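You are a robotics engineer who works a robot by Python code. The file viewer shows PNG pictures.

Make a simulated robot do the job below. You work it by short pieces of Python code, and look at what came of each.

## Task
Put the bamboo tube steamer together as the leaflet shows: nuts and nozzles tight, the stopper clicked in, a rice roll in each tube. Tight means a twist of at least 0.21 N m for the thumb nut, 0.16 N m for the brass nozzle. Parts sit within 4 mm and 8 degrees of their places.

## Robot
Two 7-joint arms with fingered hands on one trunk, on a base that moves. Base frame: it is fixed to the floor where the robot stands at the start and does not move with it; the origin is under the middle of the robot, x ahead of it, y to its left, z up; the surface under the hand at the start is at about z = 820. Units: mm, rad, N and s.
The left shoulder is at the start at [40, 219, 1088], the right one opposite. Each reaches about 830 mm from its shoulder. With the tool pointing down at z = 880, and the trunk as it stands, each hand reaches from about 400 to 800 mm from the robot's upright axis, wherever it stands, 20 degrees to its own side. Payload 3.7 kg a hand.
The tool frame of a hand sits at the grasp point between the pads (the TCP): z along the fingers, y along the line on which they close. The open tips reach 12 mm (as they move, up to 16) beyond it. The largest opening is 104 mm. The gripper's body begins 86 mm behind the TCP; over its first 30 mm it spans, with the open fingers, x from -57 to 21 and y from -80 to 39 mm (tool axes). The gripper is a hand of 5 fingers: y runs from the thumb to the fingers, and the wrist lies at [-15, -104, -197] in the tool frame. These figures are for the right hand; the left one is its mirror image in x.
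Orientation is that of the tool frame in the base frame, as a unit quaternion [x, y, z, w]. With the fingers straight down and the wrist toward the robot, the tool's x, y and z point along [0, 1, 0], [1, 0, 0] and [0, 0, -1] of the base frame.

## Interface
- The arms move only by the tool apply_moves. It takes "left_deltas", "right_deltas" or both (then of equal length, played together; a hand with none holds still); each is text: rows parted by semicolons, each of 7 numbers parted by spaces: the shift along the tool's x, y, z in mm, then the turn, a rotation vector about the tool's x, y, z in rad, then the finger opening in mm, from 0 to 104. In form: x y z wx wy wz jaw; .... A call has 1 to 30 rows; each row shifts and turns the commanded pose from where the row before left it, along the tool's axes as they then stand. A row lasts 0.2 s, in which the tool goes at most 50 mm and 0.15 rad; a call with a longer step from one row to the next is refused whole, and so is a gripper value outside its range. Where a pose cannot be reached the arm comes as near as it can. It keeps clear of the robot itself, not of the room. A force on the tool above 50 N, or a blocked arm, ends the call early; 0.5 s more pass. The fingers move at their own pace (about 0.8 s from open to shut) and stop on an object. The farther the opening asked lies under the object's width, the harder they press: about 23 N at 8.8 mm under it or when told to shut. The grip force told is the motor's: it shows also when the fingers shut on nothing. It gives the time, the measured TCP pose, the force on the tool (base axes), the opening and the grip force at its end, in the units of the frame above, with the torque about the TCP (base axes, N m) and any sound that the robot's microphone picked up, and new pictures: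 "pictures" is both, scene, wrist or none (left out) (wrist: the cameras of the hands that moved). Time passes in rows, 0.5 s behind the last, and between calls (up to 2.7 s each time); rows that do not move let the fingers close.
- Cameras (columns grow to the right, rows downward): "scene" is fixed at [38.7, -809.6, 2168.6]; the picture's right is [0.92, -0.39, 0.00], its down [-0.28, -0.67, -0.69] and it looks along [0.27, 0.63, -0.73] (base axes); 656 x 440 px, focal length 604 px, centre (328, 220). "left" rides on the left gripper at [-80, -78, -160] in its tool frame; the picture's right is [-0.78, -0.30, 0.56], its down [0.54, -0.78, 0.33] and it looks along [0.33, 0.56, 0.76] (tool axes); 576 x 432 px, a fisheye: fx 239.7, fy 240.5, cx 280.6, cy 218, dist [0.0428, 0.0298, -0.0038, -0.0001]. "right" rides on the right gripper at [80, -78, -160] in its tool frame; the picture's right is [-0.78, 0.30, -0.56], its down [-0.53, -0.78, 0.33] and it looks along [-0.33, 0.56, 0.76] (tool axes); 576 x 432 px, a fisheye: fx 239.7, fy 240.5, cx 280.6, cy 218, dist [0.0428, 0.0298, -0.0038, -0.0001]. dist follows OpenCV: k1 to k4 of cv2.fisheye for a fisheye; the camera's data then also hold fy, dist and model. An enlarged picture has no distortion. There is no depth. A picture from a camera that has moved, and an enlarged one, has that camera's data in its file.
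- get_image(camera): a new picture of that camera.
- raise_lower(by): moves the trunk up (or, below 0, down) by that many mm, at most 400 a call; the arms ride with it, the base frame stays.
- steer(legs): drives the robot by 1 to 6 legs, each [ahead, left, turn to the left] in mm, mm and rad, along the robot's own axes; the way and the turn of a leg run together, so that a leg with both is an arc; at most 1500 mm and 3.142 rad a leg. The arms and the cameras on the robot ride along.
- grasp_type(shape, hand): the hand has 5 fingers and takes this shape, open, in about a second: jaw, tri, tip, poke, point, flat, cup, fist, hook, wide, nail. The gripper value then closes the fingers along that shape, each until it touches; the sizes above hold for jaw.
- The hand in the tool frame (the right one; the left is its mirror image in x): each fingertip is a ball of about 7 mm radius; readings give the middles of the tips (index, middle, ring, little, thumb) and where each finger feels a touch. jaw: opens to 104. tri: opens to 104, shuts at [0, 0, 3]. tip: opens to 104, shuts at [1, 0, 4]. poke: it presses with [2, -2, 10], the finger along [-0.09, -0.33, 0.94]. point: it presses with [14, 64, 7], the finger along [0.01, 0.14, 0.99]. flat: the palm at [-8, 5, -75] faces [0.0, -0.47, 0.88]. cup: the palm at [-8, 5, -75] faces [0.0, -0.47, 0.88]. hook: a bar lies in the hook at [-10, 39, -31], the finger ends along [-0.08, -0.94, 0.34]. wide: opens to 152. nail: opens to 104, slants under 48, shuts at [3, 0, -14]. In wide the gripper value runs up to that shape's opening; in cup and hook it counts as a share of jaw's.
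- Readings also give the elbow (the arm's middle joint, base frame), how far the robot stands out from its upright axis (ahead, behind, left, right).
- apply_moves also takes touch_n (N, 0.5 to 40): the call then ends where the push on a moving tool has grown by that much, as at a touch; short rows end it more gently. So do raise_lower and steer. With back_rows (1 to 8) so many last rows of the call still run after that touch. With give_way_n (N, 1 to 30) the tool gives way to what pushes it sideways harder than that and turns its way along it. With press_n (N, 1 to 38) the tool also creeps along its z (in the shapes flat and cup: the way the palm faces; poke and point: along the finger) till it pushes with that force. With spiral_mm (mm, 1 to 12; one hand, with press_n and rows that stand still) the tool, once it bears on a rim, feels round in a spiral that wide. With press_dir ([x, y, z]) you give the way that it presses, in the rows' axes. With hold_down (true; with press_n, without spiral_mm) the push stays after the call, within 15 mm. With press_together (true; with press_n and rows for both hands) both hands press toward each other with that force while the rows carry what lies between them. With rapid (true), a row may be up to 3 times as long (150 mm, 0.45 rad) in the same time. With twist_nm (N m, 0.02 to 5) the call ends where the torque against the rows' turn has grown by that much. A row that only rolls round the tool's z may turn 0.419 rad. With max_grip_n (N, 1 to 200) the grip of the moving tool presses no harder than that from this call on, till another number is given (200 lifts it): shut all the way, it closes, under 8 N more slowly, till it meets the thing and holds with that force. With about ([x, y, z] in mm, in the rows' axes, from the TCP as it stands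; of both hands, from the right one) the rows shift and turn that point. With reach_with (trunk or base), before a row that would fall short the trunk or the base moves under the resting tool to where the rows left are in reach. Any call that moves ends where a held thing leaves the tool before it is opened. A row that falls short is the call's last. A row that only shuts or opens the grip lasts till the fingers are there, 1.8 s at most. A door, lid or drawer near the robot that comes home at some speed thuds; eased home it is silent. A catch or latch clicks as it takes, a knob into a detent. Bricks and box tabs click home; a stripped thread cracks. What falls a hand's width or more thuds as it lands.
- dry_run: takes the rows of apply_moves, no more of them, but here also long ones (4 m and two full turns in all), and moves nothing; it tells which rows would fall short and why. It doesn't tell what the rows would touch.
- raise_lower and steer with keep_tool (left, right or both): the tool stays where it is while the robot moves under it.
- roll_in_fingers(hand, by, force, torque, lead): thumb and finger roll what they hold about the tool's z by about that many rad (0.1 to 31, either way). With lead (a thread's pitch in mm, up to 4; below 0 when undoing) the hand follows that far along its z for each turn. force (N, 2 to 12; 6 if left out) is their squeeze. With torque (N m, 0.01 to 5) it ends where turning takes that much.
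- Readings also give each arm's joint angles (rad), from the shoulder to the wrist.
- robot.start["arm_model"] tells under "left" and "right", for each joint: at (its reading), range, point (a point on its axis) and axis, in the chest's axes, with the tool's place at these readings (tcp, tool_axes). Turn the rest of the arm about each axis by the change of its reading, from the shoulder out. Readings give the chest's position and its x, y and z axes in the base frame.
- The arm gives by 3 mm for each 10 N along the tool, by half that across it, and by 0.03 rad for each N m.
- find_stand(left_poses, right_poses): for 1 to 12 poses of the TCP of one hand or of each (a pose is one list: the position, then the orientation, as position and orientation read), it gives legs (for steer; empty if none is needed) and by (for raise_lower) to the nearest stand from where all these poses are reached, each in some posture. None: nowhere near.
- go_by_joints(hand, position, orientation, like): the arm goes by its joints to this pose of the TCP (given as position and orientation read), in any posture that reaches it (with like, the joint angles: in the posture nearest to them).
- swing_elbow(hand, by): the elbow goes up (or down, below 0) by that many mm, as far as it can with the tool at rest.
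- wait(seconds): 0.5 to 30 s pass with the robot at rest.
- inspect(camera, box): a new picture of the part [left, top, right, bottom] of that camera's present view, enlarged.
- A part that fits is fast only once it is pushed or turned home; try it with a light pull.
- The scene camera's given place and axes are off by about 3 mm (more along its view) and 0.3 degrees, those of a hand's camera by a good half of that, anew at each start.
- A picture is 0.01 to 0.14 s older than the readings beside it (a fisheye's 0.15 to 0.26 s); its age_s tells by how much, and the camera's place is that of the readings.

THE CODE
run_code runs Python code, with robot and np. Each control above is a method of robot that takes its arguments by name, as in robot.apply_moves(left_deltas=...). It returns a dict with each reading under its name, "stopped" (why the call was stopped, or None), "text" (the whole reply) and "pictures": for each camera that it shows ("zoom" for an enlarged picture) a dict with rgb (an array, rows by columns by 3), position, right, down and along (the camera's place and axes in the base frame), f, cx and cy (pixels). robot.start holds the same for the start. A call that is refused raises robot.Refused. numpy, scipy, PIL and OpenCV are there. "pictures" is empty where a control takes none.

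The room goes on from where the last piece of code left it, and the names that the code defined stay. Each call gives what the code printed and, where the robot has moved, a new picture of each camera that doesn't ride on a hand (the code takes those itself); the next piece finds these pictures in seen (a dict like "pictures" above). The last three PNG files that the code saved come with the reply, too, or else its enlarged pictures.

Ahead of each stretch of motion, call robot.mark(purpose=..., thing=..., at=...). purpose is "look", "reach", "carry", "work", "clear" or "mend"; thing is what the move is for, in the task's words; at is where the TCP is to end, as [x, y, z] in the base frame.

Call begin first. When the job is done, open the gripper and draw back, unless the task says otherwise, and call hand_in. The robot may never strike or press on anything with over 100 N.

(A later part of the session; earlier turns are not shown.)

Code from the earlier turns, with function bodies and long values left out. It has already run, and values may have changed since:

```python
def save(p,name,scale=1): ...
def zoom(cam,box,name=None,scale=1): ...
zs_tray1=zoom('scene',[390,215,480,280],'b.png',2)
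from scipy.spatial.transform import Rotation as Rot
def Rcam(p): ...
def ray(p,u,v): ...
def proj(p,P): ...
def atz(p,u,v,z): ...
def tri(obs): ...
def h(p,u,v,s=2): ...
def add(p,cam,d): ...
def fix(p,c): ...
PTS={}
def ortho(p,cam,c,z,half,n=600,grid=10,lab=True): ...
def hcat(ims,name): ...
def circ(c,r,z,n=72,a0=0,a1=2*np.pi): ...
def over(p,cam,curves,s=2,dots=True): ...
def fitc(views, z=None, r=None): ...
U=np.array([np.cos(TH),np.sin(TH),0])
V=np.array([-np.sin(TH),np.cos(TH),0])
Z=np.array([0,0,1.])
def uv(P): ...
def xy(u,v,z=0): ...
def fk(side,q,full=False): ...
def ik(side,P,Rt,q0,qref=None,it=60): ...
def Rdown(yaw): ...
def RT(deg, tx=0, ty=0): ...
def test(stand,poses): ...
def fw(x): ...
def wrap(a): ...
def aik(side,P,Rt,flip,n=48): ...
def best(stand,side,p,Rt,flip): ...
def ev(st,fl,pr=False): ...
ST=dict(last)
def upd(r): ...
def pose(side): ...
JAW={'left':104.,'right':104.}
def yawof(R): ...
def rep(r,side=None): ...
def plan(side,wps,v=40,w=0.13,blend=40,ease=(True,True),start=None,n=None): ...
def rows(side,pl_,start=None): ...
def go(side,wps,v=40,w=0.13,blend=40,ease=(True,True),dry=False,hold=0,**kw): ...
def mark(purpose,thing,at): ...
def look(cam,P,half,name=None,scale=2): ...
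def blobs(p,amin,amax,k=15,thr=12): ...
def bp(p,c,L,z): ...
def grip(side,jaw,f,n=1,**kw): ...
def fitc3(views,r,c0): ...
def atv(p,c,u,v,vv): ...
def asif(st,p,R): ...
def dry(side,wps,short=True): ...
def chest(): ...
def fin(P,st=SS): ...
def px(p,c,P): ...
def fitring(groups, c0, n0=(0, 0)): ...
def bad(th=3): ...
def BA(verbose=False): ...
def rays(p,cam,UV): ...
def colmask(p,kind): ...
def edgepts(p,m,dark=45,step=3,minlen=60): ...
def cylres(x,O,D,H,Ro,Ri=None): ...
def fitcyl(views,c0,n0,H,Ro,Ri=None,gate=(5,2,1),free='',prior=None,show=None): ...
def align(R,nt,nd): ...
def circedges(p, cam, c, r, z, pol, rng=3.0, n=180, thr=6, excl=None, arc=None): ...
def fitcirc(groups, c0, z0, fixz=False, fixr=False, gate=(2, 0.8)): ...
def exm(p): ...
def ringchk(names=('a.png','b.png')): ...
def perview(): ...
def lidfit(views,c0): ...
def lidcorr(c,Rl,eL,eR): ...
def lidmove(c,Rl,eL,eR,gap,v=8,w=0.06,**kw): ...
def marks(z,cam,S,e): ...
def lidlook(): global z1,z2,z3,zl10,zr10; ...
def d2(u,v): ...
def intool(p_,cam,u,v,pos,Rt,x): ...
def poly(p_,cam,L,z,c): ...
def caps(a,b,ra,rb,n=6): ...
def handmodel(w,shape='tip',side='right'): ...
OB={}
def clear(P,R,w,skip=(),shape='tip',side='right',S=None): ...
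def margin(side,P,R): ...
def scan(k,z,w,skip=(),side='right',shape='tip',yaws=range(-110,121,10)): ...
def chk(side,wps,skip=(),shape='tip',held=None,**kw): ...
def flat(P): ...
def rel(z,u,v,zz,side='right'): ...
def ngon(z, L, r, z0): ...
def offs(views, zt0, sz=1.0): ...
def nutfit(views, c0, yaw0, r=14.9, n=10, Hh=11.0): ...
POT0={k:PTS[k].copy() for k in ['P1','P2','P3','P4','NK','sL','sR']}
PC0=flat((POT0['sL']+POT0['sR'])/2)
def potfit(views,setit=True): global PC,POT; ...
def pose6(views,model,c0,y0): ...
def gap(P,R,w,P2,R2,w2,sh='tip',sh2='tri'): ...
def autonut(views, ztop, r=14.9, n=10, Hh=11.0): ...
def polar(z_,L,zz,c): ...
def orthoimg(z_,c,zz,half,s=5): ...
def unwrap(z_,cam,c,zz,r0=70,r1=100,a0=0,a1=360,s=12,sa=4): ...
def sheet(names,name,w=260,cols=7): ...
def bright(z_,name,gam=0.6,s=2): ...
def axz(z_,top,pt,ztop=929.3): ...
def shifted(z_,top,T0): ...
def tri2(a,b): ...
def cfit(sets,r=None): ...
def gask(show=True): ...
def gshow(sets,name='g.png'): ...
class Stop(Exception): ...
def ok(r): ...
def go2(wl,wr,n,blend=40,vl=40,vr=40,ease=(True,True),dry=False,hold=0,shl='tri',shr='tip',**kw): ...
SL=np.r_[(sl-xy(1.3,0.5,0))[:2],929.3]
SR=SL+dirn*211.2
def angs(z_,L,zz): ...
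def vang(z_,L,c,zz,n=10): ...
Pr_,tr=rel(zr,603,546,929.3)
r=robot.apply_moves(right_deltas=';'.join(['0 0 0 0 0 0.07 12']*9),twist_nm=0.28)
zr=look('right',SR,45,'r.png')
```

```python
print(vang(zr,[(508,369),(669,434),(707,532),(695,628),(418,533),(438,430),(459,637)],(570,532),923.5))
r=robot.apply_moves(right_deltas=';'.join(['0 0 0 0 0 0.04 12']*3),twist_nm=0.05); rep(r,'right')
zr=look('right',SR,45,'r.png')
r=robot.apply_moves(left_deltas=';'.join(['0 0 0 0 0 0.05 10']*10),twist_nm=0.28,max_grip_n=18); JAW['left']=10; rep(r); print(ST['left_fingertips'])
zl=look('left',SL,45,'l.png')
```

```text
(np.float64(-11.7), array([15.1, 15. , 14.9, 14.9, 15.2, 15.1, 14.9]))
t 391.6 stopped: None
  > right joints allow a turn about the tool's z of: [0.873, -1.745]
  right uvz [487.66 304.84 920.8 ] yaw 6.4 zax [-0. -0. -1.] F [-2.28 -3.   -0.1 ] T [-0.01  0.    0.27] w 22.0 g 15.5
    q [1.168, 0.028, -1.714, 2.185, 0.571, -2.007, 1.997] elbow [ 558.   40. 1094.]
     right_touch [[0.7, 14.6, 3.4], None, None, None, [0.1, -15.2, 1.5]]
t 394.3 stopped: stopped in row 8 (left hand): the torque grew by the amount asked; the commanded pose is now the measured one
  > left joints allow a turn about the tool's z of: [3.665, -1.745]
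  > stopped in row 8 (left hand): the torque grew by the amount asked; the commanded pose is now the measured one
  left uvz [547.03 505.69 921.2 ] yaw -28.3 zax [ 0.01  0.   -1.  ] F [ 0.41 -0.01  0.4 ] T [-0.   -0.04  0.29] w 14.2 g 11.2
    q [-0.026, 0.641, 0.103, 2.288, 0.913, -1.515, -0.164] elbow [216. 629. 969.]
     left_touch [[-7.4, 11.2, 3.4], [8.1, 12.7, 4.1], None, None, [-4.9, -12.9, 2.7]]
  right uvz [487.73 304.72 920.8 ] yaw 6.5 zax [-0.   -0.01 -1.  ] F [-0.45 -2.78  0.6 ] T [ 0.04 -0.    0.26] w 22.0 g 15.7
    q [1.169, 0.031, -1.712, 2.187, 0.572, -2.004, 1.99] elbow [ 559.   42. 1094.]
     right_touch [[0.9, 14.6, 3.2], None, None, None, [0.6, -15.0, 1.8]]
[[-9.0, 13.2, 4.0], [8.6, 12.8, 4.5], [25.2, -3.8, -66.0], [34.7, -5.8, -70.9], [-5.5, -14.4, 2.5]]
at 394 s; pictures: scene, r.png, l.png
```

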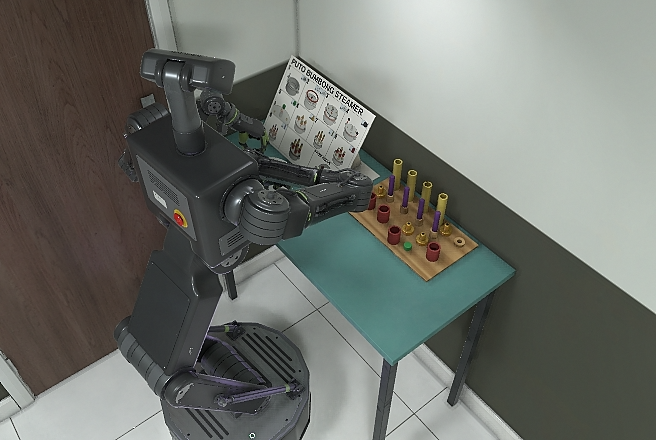

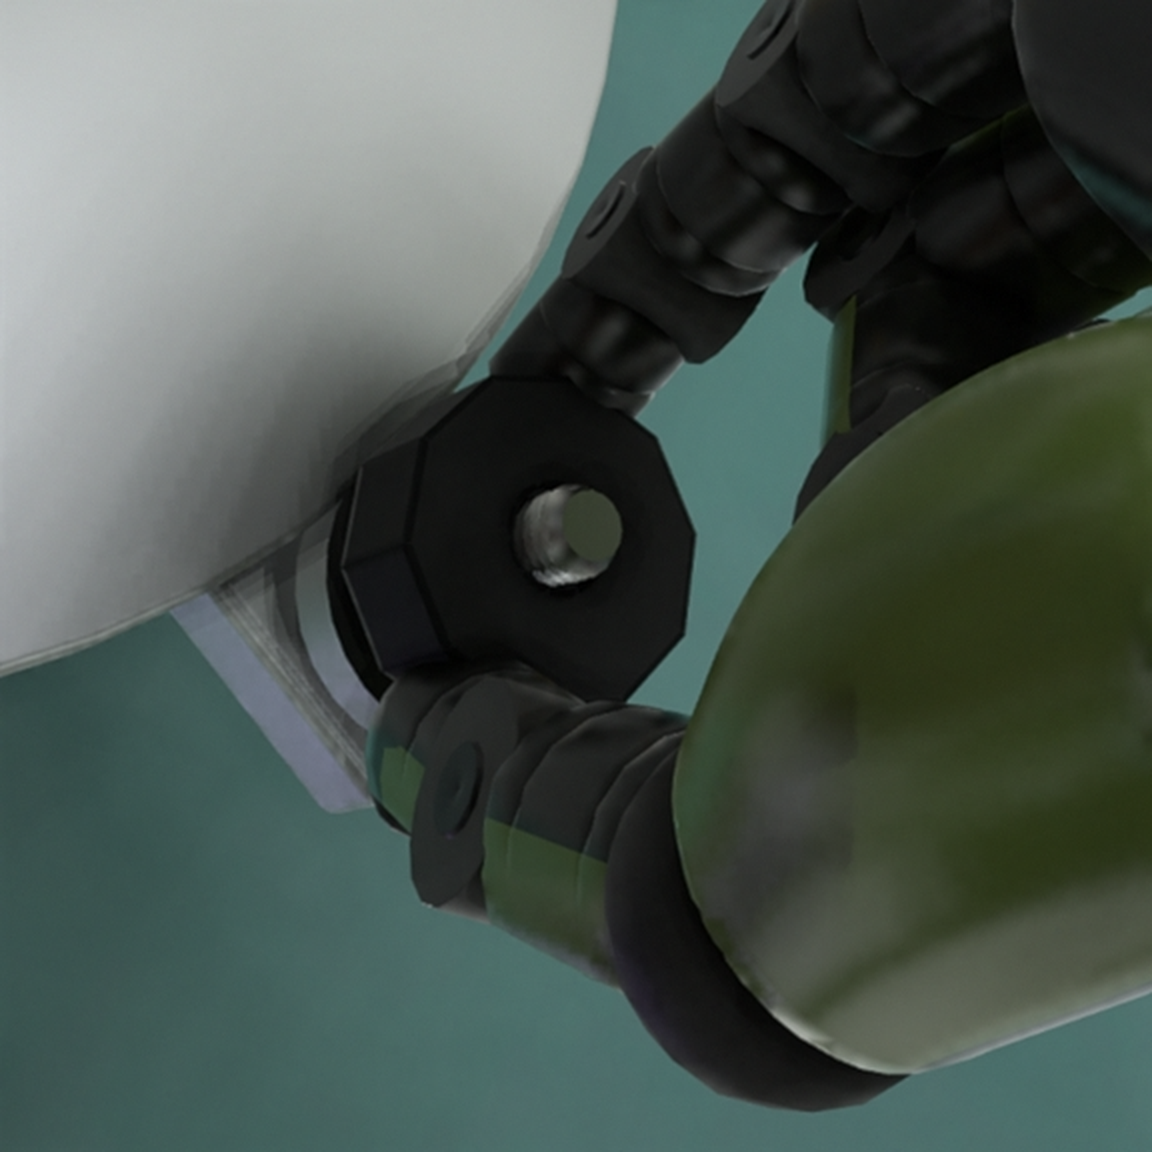

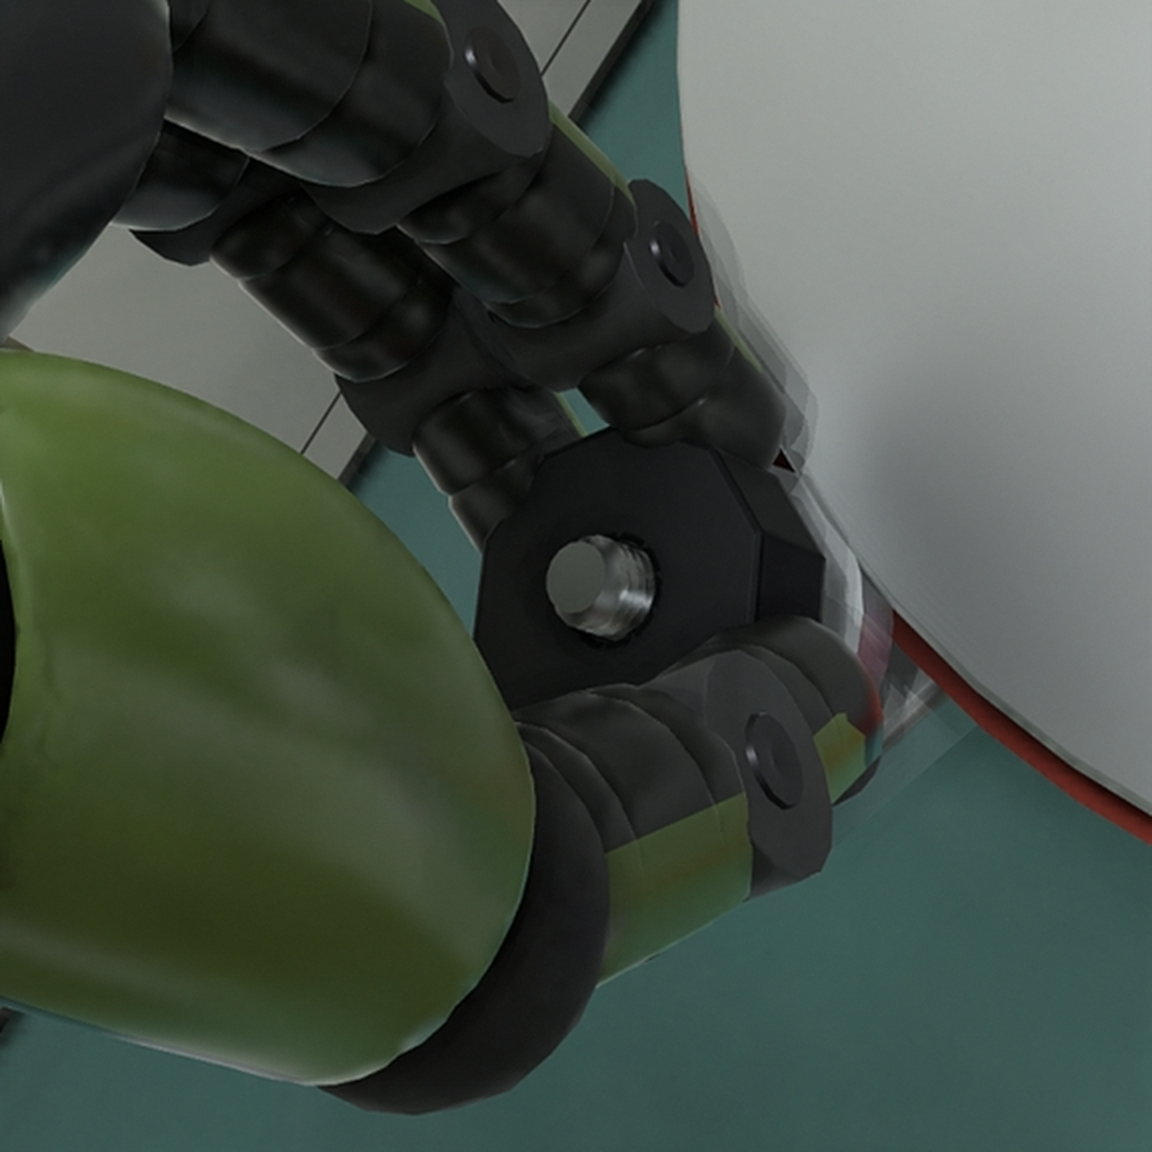

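```python
p,R=pose('right'); pl,Rl=pose('left'); ang=np.radians(16.0)
def rz(a): return Rot.from_rotvec(Z*a).as_matrix()
wr=[(pl+rz(ang*k)@(p-pl),rz(ang*k*1.3)@R) for k in (1/3,2/3,1)]
wl=[(pl,rz(ang*k*1.3)@Rl) for k in (1/3,2/3,1)]
print(uv(wr[-1][0]))
mark('mend','pot',wr[-1][0])
r=go2(wl,wr,12,blend=10,touch_n=12); print(ST['left_fingertips'],ST['right_fingertips'])
zr=look('right',wr[-1][0]+Z*5,45,'r.png'); zl=look('left',SL,45,'l.png')
```

```text
[545.42 296.16 920.8 ]
t 397.4 stopped: None
  > left joints allow a turn about the tool's z of: [4.014, -1.396]
  > right joints allow a turn about the tool's z of: [1.396, -1.047]
  left uvz [546.99 505.18 920.2 ] yaw -8.0 zax [ 0.01 -0.   -1.  ] F [-1.21 -2.88 -0.5 ] T [-0.   -0.01  0.11] w 14.2 g 11.8
    q [-0.047, 0.546, 0.063, 2.386, 0.597, -1.587, 0.155] elbow [213. 602. 950.]
     left_touch [[-3.8, 6.0, 2.0], [9.2, 14.2, 4.1], None, None, [2.3, -12.9, 2.8]]
  right uvz [542.75 296.21 920.2 ] yaw 27.1 zax [-0. -0. -1.] F [-4.18 -0.09 -0.2 ] T [ 0.02 -0.04 -0.07] w 21.5 g 16.0
    q [1.326, 0.274, -1.752, 2.187, 0.592, -1.525, 1.616] elbow [ 574.  -36. 1142.]
     right_touch [[2.5, 10.4, 3.6], None, None, None, [7.1, -15.0, 2.1]]
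[[-8.0, 8.1, 2.3], [8.1, 15.6, 4.6], [25.2, -3.8, -66.0], [34.7, -5.8, -70.9], [0.6, -14.9, 3.0]] [[0.4, 15.0, 2.5], [-8.2, -2.2, -59.0], [-24.6, -4.3, -65.5], [-37.2, -4.9, -69.7], [6.1, -19.1, 2.7]]
at 397 s; pictures: scene, r.png, l.png
```

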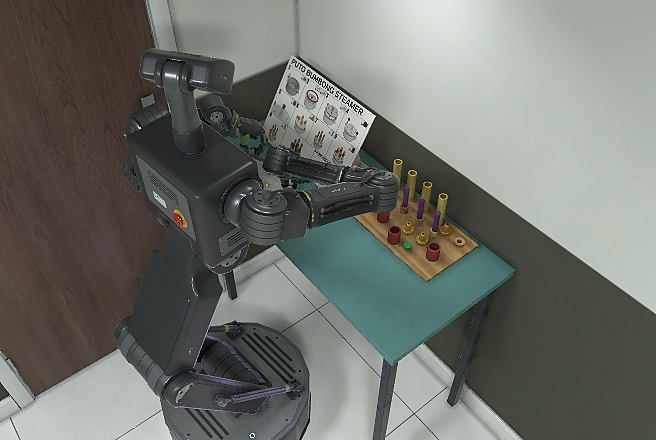

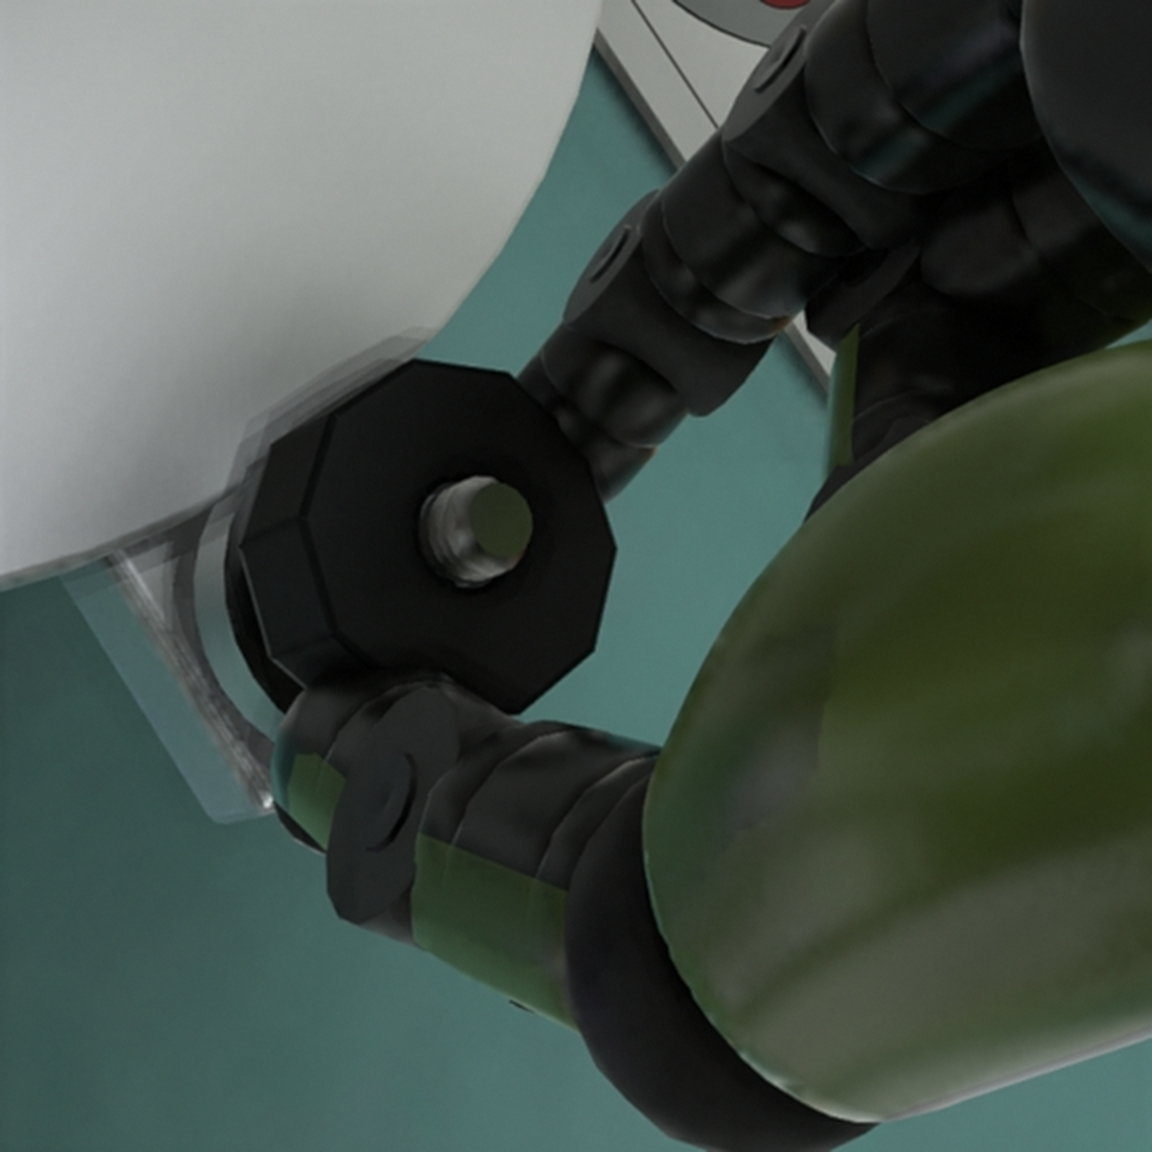

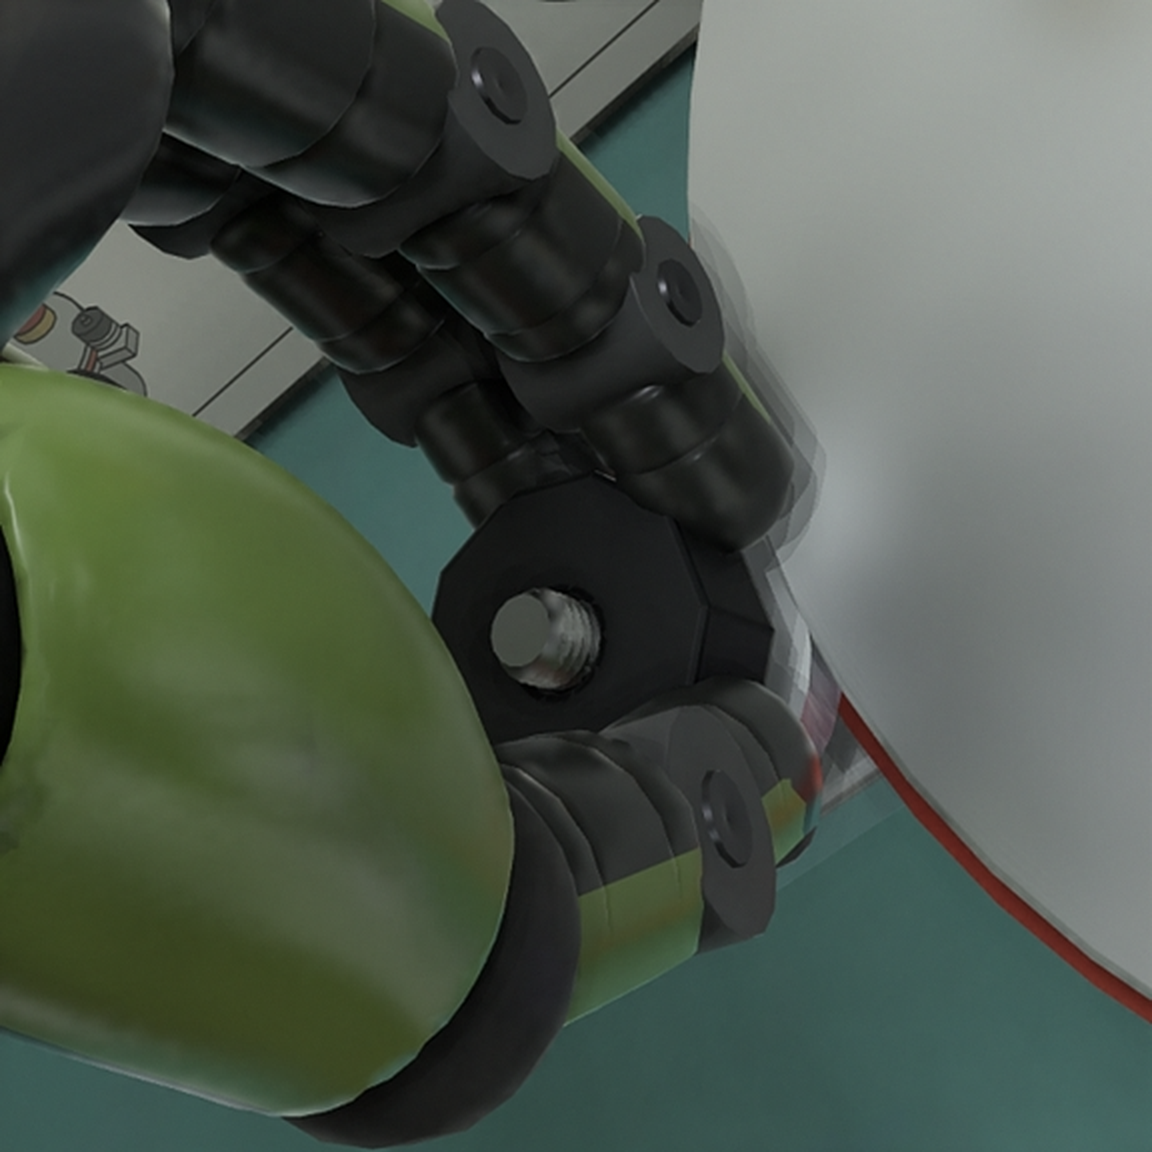

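```python
Pr_,_=rel(zr,501,520,929.3); Pl_,_=rel(zl,520,629,929.3,'left'); d=Pl_-Pr_; yw=np.degrees(np.arctan2(d@V,d@U)); print('pot yaw',yw,np.linalg.norm(d))
a=vang(zr,[(416,359),(512,373),(617,548),(595,650),(521,713),(302,518),(330,412),(334,635)],(464,535),923.3); print('right nut',a,'rel to pot',(a[0]-yw)%36,'before about',(-17.5-73.6)%36)
a=vang(zl,[(597,474),(510,499),(441,577),(709,607),(672,516)],(555,641),923.5); print('left nut',a,'rel to pot',(a[0]-yw)%36,'before the last turn',(15.5-72.6)%36)
SL=Pl_.copy(); SR=Pr_.copy(); PC=flat(SL+SR)/2; Q=rz(np.radians(yw)-np.arctan2((POT0['sL']-POT0['sR'])@V,(POT0['sL']-POT0['sR'])@U))
POT={k:Q@(POT0[k]-PC0)+PC for k in POT0}; OB['pot']=[(np.r_[PC[:2],908],93),(np.r_[PC[:2],935],12.5),(SL.copy(),15),(SR.copy(),15)]+[(POT[k].copy(),6) for k in('P1','P2','P3','P4')]
print({k:uv(v).round(1).tolist() for k,v in POT.items()})
scan('stop',848,34,yaws=range(-40,80,10))
save(zs_tray1,'a.png',2)
```

```text
world [538.41 302.99 929.3 ] tool [ 8.03 -0.8  -9.09]
world [547.32 514.41 929.3 ] tool [ 9.2 -0.9 -9.1]
pot yaw 87.58596279166285 211.60932202839675
right nut (np.float64(-2.6), array([15. , 15.3, 15.2, 15.1, 14.9, 14.7, 15.1, 14.9])) rel to pot 17.814037208337155 before about 16.900000000000006
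left nut (np.float64(-7.8), array([14.6, 14.2, 14.5, 15.4, 15. ])) rel to pot 12.614037208337152 before the last turn 14.900000000000006
{'P1': [586.3, 446.6, 919.3], 'P2': [582.4, 364.9, 919.3], 'P3': [500.8, 368.5, 919.3], 'P4': [504.4, 450.3, 919.3], 'NK': [543.5, 407.7, 935.1], 'sL': [547.3, 514.5, 929.3], 'sR': [538.4, 303.0, 929.2]}
stop right -40:7S3(0.48) -30:9N3(0.45) -20:7N3(0.42) -10:6N3(0.42) 0:6N3(0.43) 10:8N3(0.46) 20:11N3(0.50) 30:13S4(0.56) 40:13S3(0.62) 50:7S3(0.70) 60:1S3(0.78)
at 397 s; pictures: a.png
```

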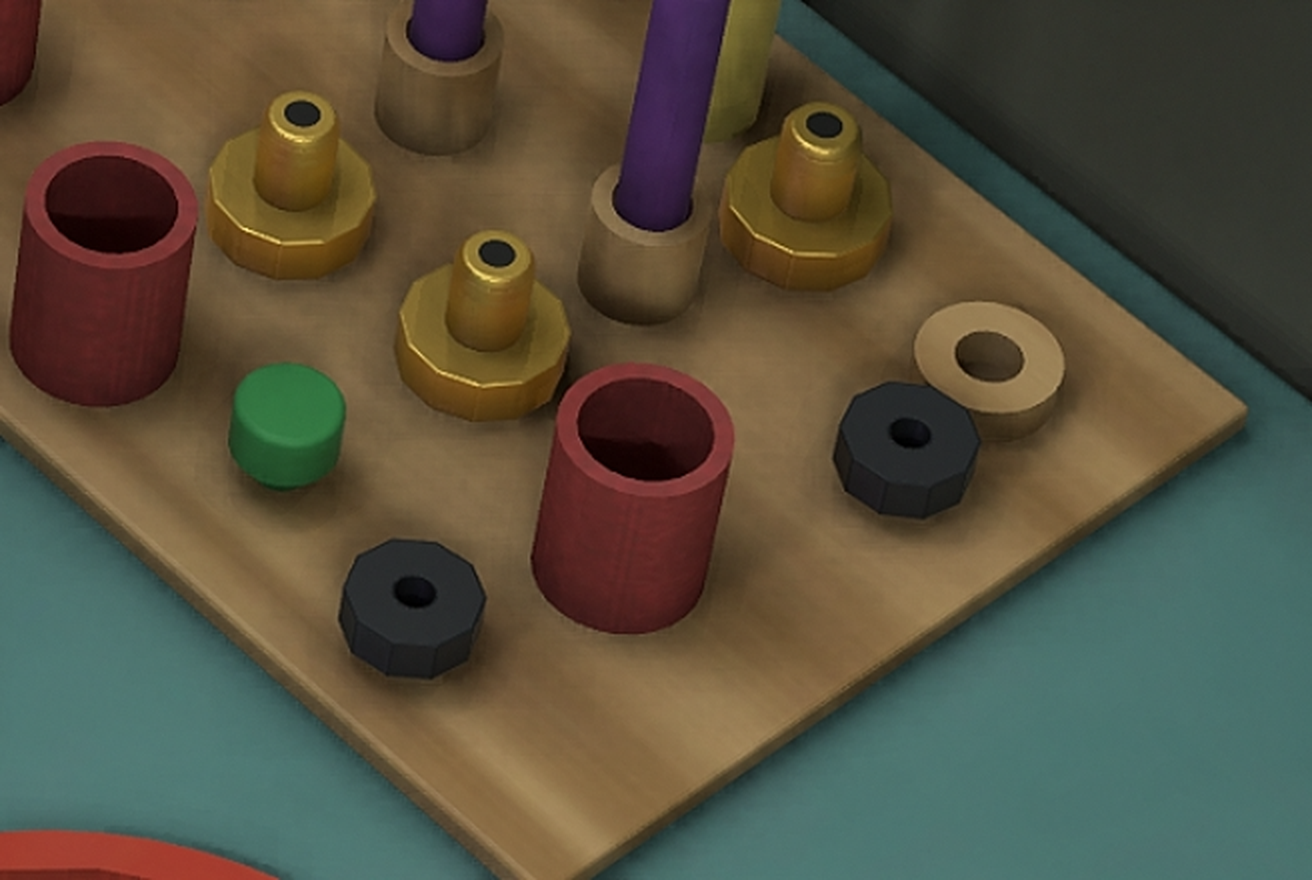

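```python
mark('clear','thumb nuts',pose('right')[0]+Z*50)
r=robot.apply_moves(left_deltas='0 0 0 0 0 0 46',right_deltas='0 0 0 0 0 0 46'); JAW['left']=JAW['right']=46; rep(r)
p,R=pose('right'); pl,Rl=pose('left'); s0_=flat(PTS['stop'])
wr=[(p+Z*55,None,44),(s0_+xy(-30,40,965),RT(33),38),(s0_+Z*935,RT(33),36),(s0_+Z*893,RT(33),36)]
wl=[(pl+Z*48,None,44),(xy(535,619,969),RT(-15),40)]
go2(wl,wr,16,blend=40,vl=[12,14],vr=[25,45,35,20],dry=True)
mark('reach','green stopper',s0_+Z*848)
r=ok(go2(wl,wr,16,blend=40,vl=[12,14],vr=[25,45,35,20],hold=1))
zr=look('right',PTS['stop'],40,'r.png'); zl=look('left',np.r_[PC[:2],915],125,'l.png')
```

```text
t 399.7 stopped: None
  > left joints allow a turn about the tool's z of: [4.014, -1.396]
  > right joints allow a turn about the tool's z of: [1.396, -1.222]
  left uvz [547.27 505.42 920.  ] yaw -8.2 zax [ 0.01 -0.   -1.  ] F [-0.36  0.2   0.2 ] T [-0.03 -0.03  0.  ] w 46.6 g 0.1
    q [-0.049, 0.548, 0.065, 2.388, 0.6, -1.585, 0.154] elbow [211. 603. 953.]
     left_mean force [-0.14, -0.51, 0.43]
  right uvz [542.54 296.57 920.3 ] yaw 27.1 zax [-0.01 -0.   -1.  ] F [-0.04  0.22  0.1 ] T [ 0.02 -0.01  0.02] w 46.4 g 0.1
    q [1.325, 0.272, -1.751, 2.189, 0.592, -1.531, 1.616] elbow [ 575.  -31. 1139.]
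     right_mean force [-0.13, -0.33, 0.06]
gap 57 left (np.float64(5.203748671966809), 'pot') right (np.float64(7.551291225692445), 'pot')
every row is in reach
left fingertips at the last pose, as now bent (base frame): [[381.0, 732.0, 966.0], [382.0, 748.0, 966.0], [343.0, 764.0, 1027.0], [342.0, 775.0, 1032.0], [320.0, 739.0, 967.0]]
right fingertips at the last pose, as now bent (base frame): [[715.0, 177.0, 891.0], [699.0, 146.0, 943.0], [709.0, 133.0, 953.0], [716.0, 125.0, 958.0], [675.0, 132.0, 892.0]]
t 404.2 stopped: None
  > left joints allow a turn about the tool's z of: [3.316, -1.047]
  > right joints allow a turn about the tool's z of: [2.793, 0.0]
  left uvz [534.38 619.43 970.4 ] yaw -14.8 zax [ 0.  0. -1.] F [-0.6  -0.67 -1.4 ] T [-0.01  0.01 -0.02] w 41.6 g 0.0
    q [-0.058, 0.709, 0.483, 2.201, 1.052, -1.642, -0.18] elbow [201. 650. 986.]
  right uvz [712.09 -34.95 895.8 ] yaw 32.9 zax [ 0.   -0.01 -1.  ] F [-0.82  0.02  0.  ] T [0.01 0.02 0.03] w 35.7 g 0.1
    q [1.351, 1.244, -1.731, 1.861, 1.187, -0.611, 0.311] elbow [ 418. -280. 1192.]
at 404 s; pictures: scene, r.png, l.png
```

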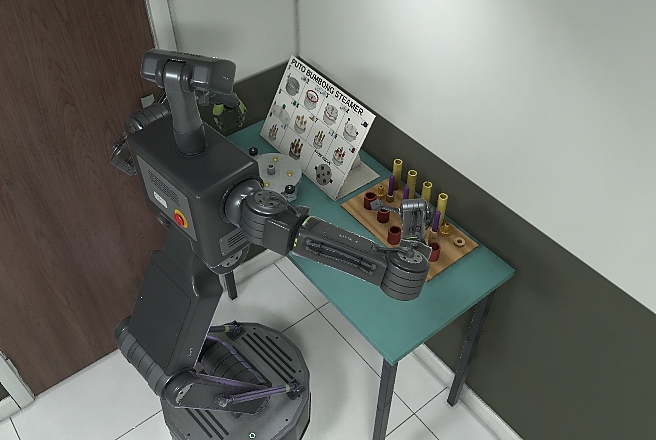

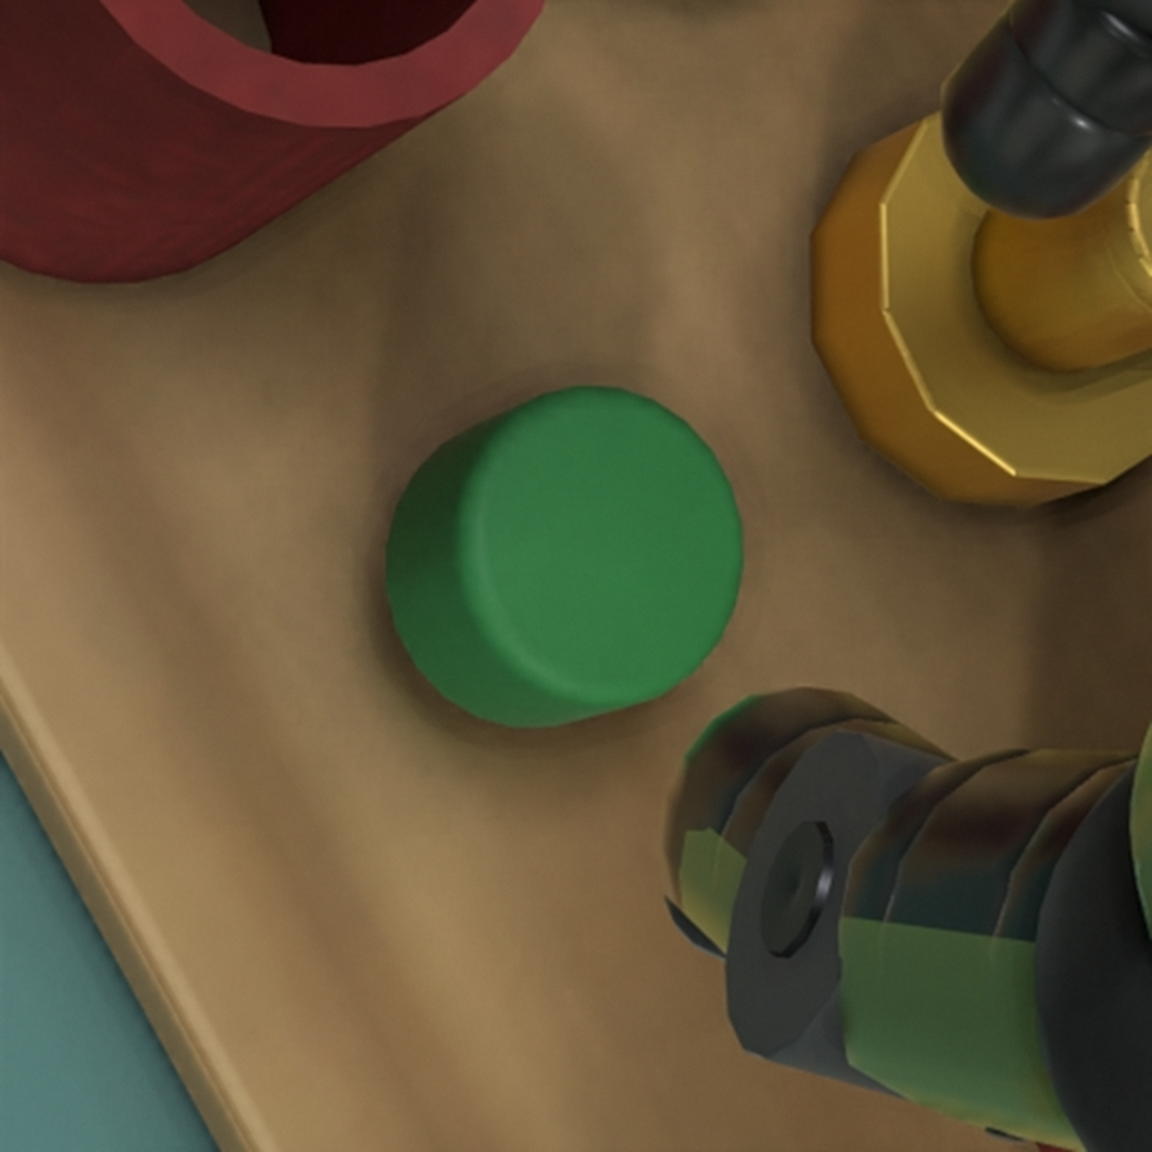

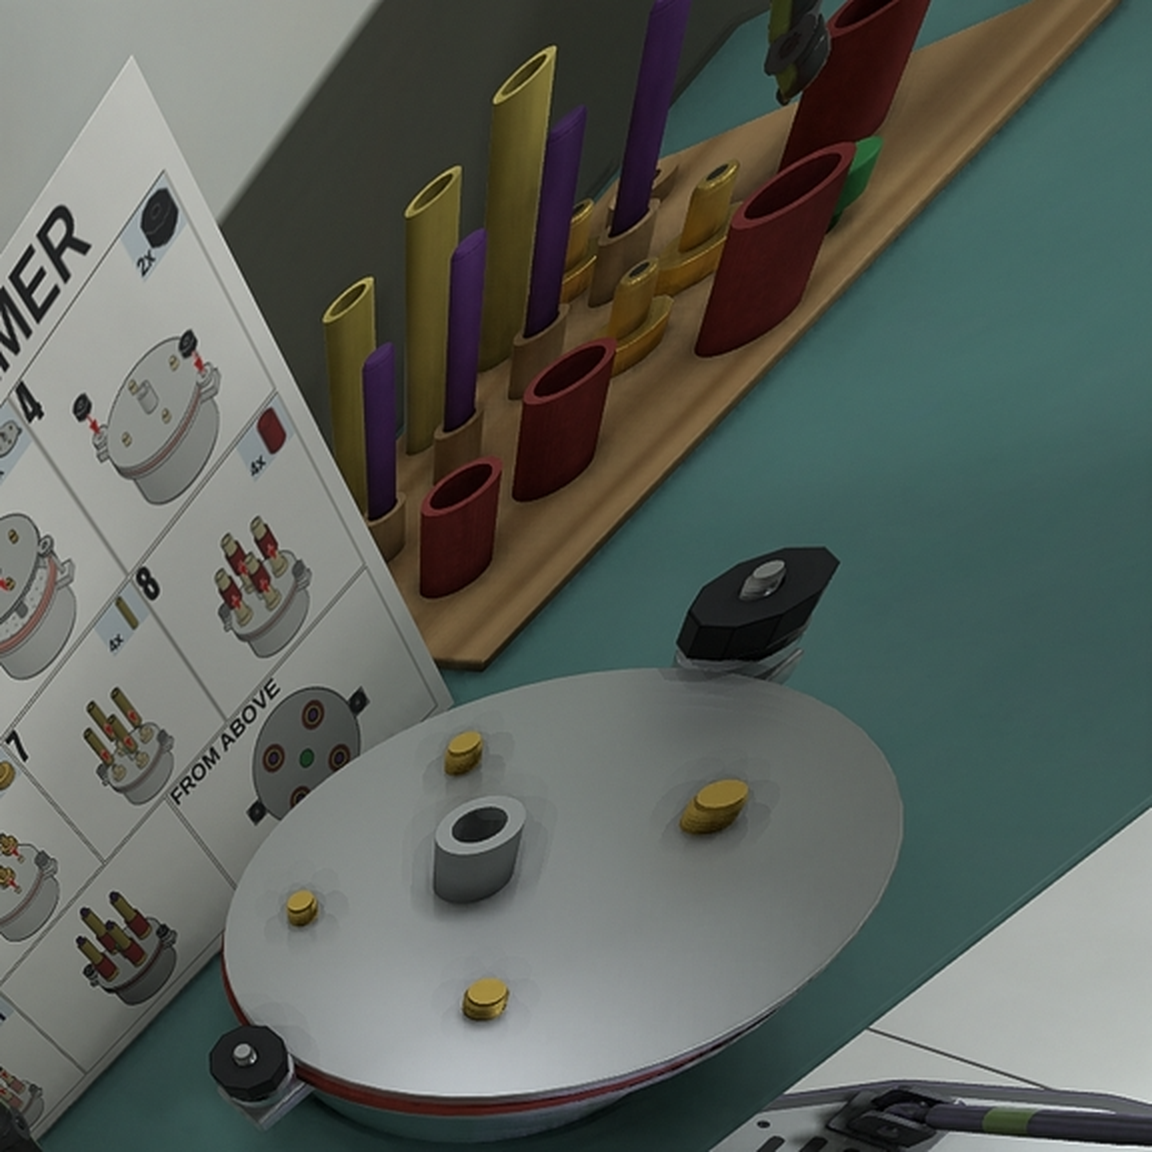

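```python
c,n=fitcyl([(zr,'right',edgepts(zr,colmask(zr,'green')))],PTS['stop'],Z,14,12,None,free='HR',prior=[5,5,0.5,0.001,0.001],show='o.png')
p,R=pose('right'); print(R.T@(c-p))
for k,(u,v) in {'P1':(301,902),'P2':(466,743),'P3':(722,795),'P4':(487,992),'NK':(480,826),'sL':(242,1052),'sR':(768,573)}.items():
    zz={'NK':934.2,'sL':929.3,'sR':929.3}.get(k,918.6); print(k,uv(atz(fix(zl,'left'),*h(zl,u,v)[1:],zz)),uv(POT[k]))
ze=zoom('scene',[90,80,190,190],'e.png',2)
```

```text
fit [709.96 -33.4  851.65] n [-0.  0.  1.] H,R [13.04 11.49  0.  ] inl 164 / 164 rms 0.21
[ 2.74 -0.95 44.13]
P1 [583.96 449.03 918.6 ] [586.33 446.56 919.32]
P2 [580.41 367.24 918.6 ] [582.39 364.94 919.3 ]
P3 [499.14 371.13 918.6 ] [500.78 368.5  919.31]
P4 [502.8  452.56 918.6 ] [504.43 450.28 919.3 ]
NK [541.22 410.38 934.2 ] [543.5  407.7  935.14]
sL [546.23 516.92 929.3 ] [547.33 514.45 929.26]
sR [536.47 307.82 929.3 ] [538.41 302.96 929.25]
at 404 s; pictures: o.png, e.png
```

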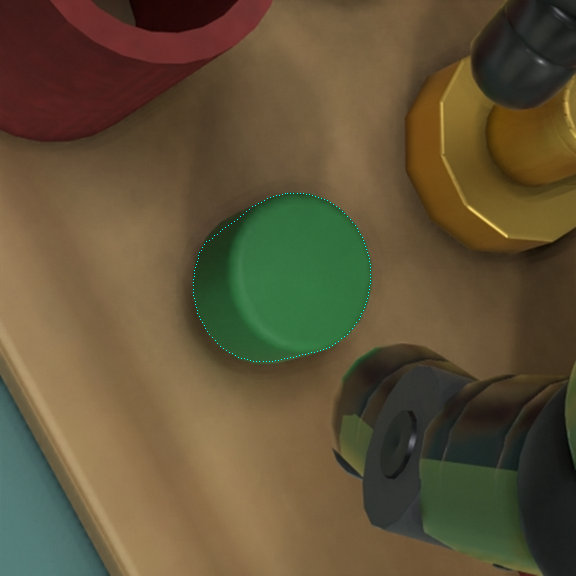

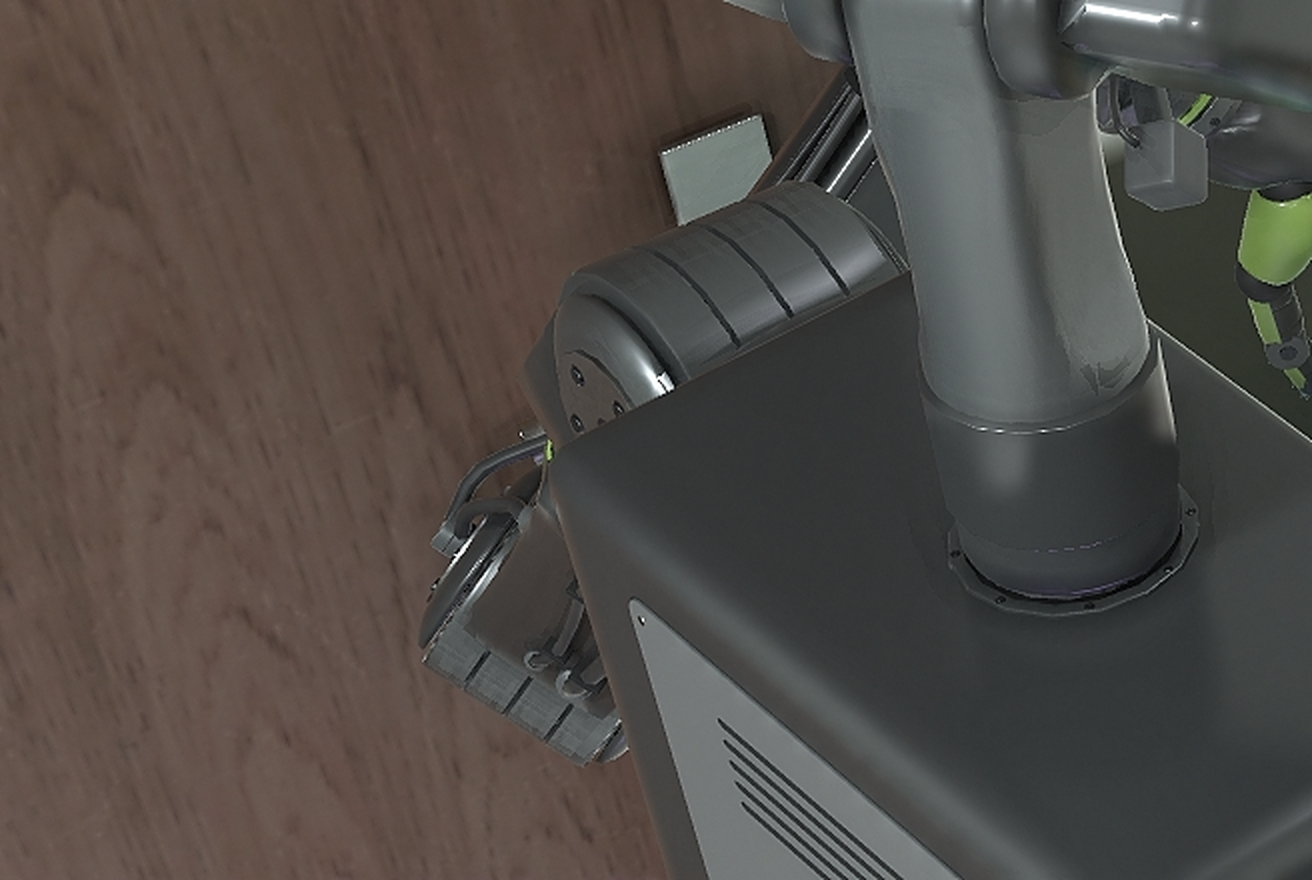

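```python
mark('clear','left elbow',pose('left')[0])
r=robot.swing_elbow(hand='left',by=-45); rep(r,'left')
mark('reach','green stopper',np.r_[c[:2],848])
cs=flat(c)
r=go('right',[(cs+Z*875,None,36),(cs+Z*848,None,35)],v=12,blend=10,hold=1)
zr=look('right',PTS['stop'],40,'r.png')
c,n=fitcyl([(zr,'right',edgepts(zr,colmask(zr,'green')))],c,Z,13,11.5,None,prior=[5,5,3,0.001,0.001],show='o.png'); p,R=pose('right'); print(R.T@(c-p))
```

```text
t 405.2 stopped: None
  left uvz [534.49 619.09 970.4 ] yaw -14.6 zax [ 0.01 -0.   -1.  ] F [-0.22 -0.04  1.  ] T [ 0.03 -0.02  0.01] w 41.6 g 0.0
    q [0.138, 0.424, 0.579, 2.203, 0.859, -1.932, -0.387] elbow [264. 582. 942.]
t 407.3 stopped: None
  > right joints allow a turn about the tool's z of: [2.793, 0.0]
  right uvz [711.67 -33.08 848.4 ] yaw 33.0 zax [ 0.   -0.01 -1.  ] F [-0.94  1.09 -0.5 ] T [-0.02  0.01  0.  ] w 35.7 g 0.1
    q [1.279, 1.192, -1.791, 1.796, 1.075, -0.501, 0.389] elbow [ 425. -272. 1179.]
  fit [710.66 -32.67 852.62] n [-0.  0.  1.] H,R [13.  11.5  0. ] inl 137 / 185 rms 0.22
[ 0.86 -0.63 -4.23]
at 407 s; pictures: scene, r.png, o.png
```

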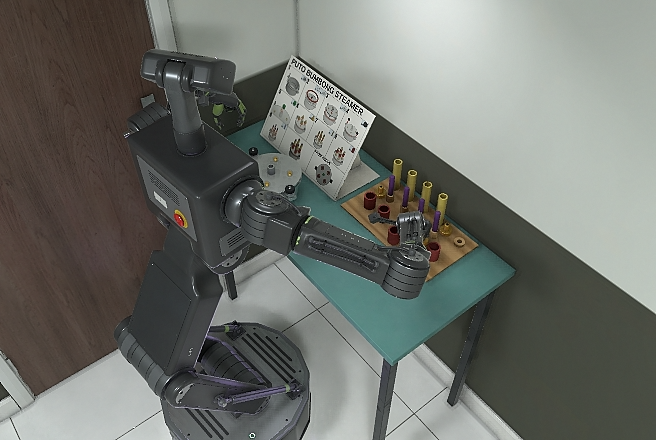

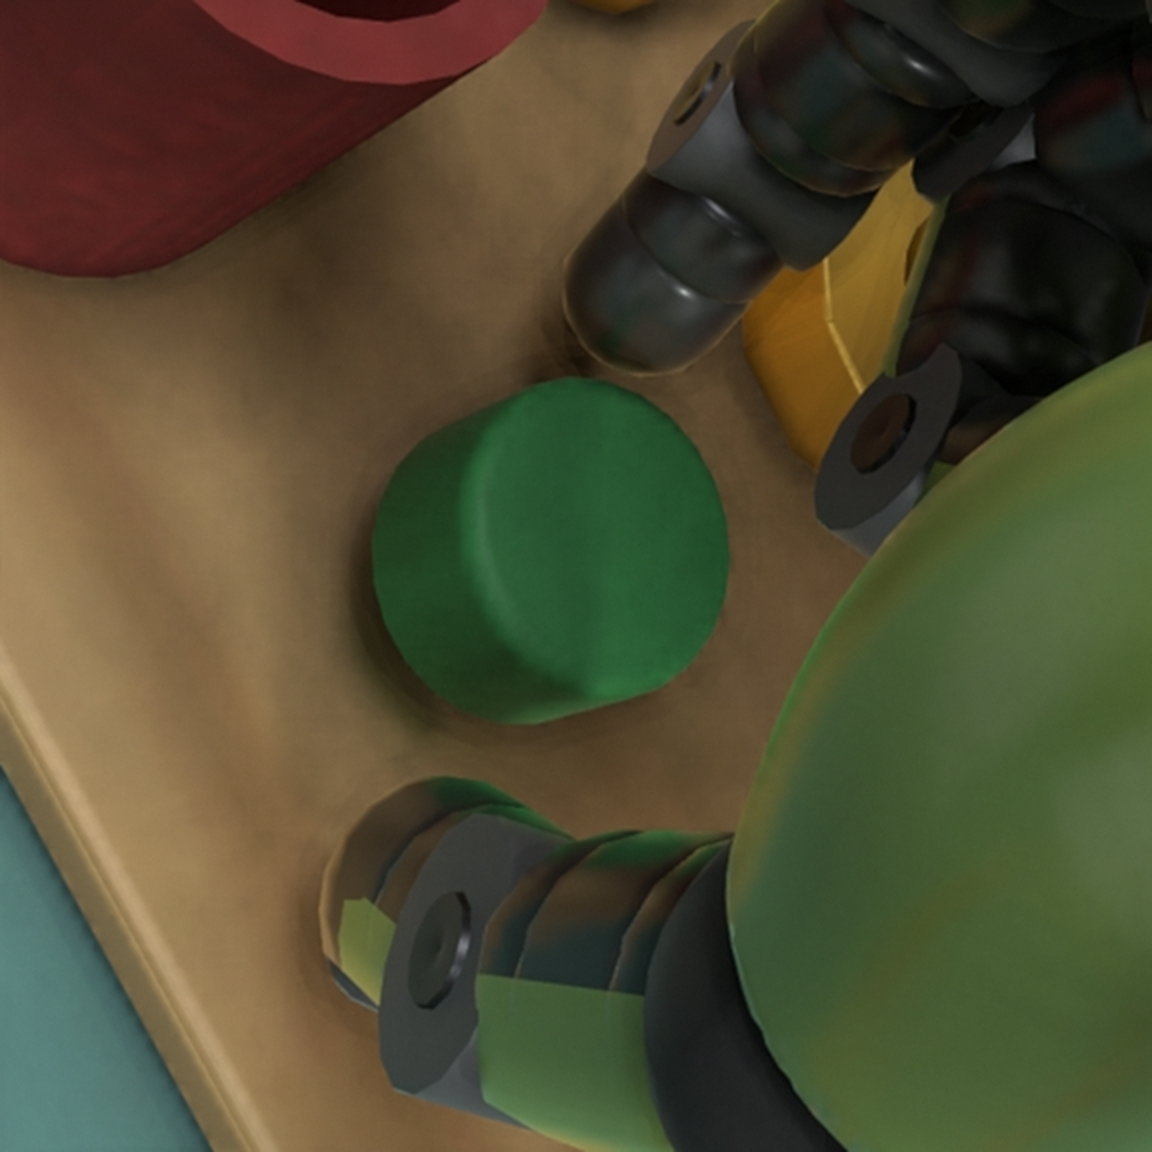

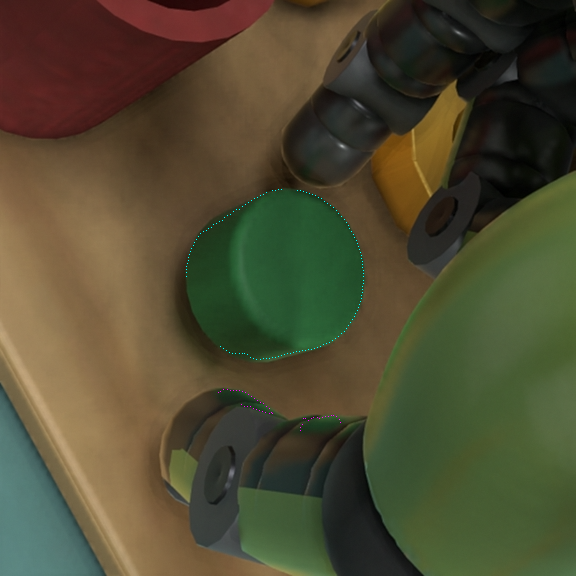

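```python
r=ok(robot.apply_moves(right_deltas='0.5 -0.4 -0.5 0 0 0 29;0 0 0 0 0 0 14',max_grip_n=6)); JAW['right']=14; rep(r,'right'); print(ST['right_fingertips'])
OB.pop('stop',None)
NK=xy(541.8,409.4,934.2); p,R=pose('right')
wp=[(p+Z*70,),(xy(660,80,975),RT(36)),(flat(NK)+xy(0,-50,995),RT(40)),(flat(NK)+Z*965,RT(40))]
chk('right',wp,held=(22,19,11.5),blend=40)
assert r['right_gripper_width']>17
mark('carry','green stopper',flat(NK)+Z*944)
r=ok(go('right',wp,v=[25,45,45,16],blend=40,hold=1))
zr=look('right',NK+Z*15,40,'r.png'); zl=look('left',NK+Z*15,40,'l.png')
```

```text
t 409.0 stopped: None
  > right joints allow a turn about the tool's z of: [2.793, 0.0]
  right uvz [711.2  -33.26 848.4 ] yaw 32.9 zax [ 0.   -0.01 -1.  ] F [-0.16 -0.58 -0.8 ] T [ 0.03 -0.06  0.02] w 23.1 g 6.0
    q [1.279, 1.194, -1.791, 1.798, 1.073, -0.501, 0.389] elbow [ 428. -273. 1177.]
     right_touch [[0.1, 13.2, 4.2], None, None, None, [0.3, -10.4, 3.0]]
[[0.5, 17.4, 3.5], [-8.5, -3.4, -51.4], [-24.7, -7.3, -60.2], [-36.8, -7.9, -66.0], [0.0, -16.8, 2.7]]
clearance (np.float64(6.399999999999977), 'pot', array([542., 409., 965.]))
t 414.0 stopped: None
  > right joints allow a turn about the tool's z of: [1.222, -2.618]
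  right uvz [540.15 409.15 964.9 ] yaw 39.7 zax [ 0. -0. -1.] F [ 0.24  0.87 -0.2 ] T [ 0.   -0.02  0.03] w 20.2 g 6.3
    q [1.447, -0.01, -1.665, 1.908, 0.782, -1.395, 1.414] elbow [ 581.   59. 1180.]
     right_touch [[-0.8, 12.6, 3.4], None, None, None, [-0.7, -9.8, 3.0]]
at 414 s; pictures: scene, r.png, l.png
```

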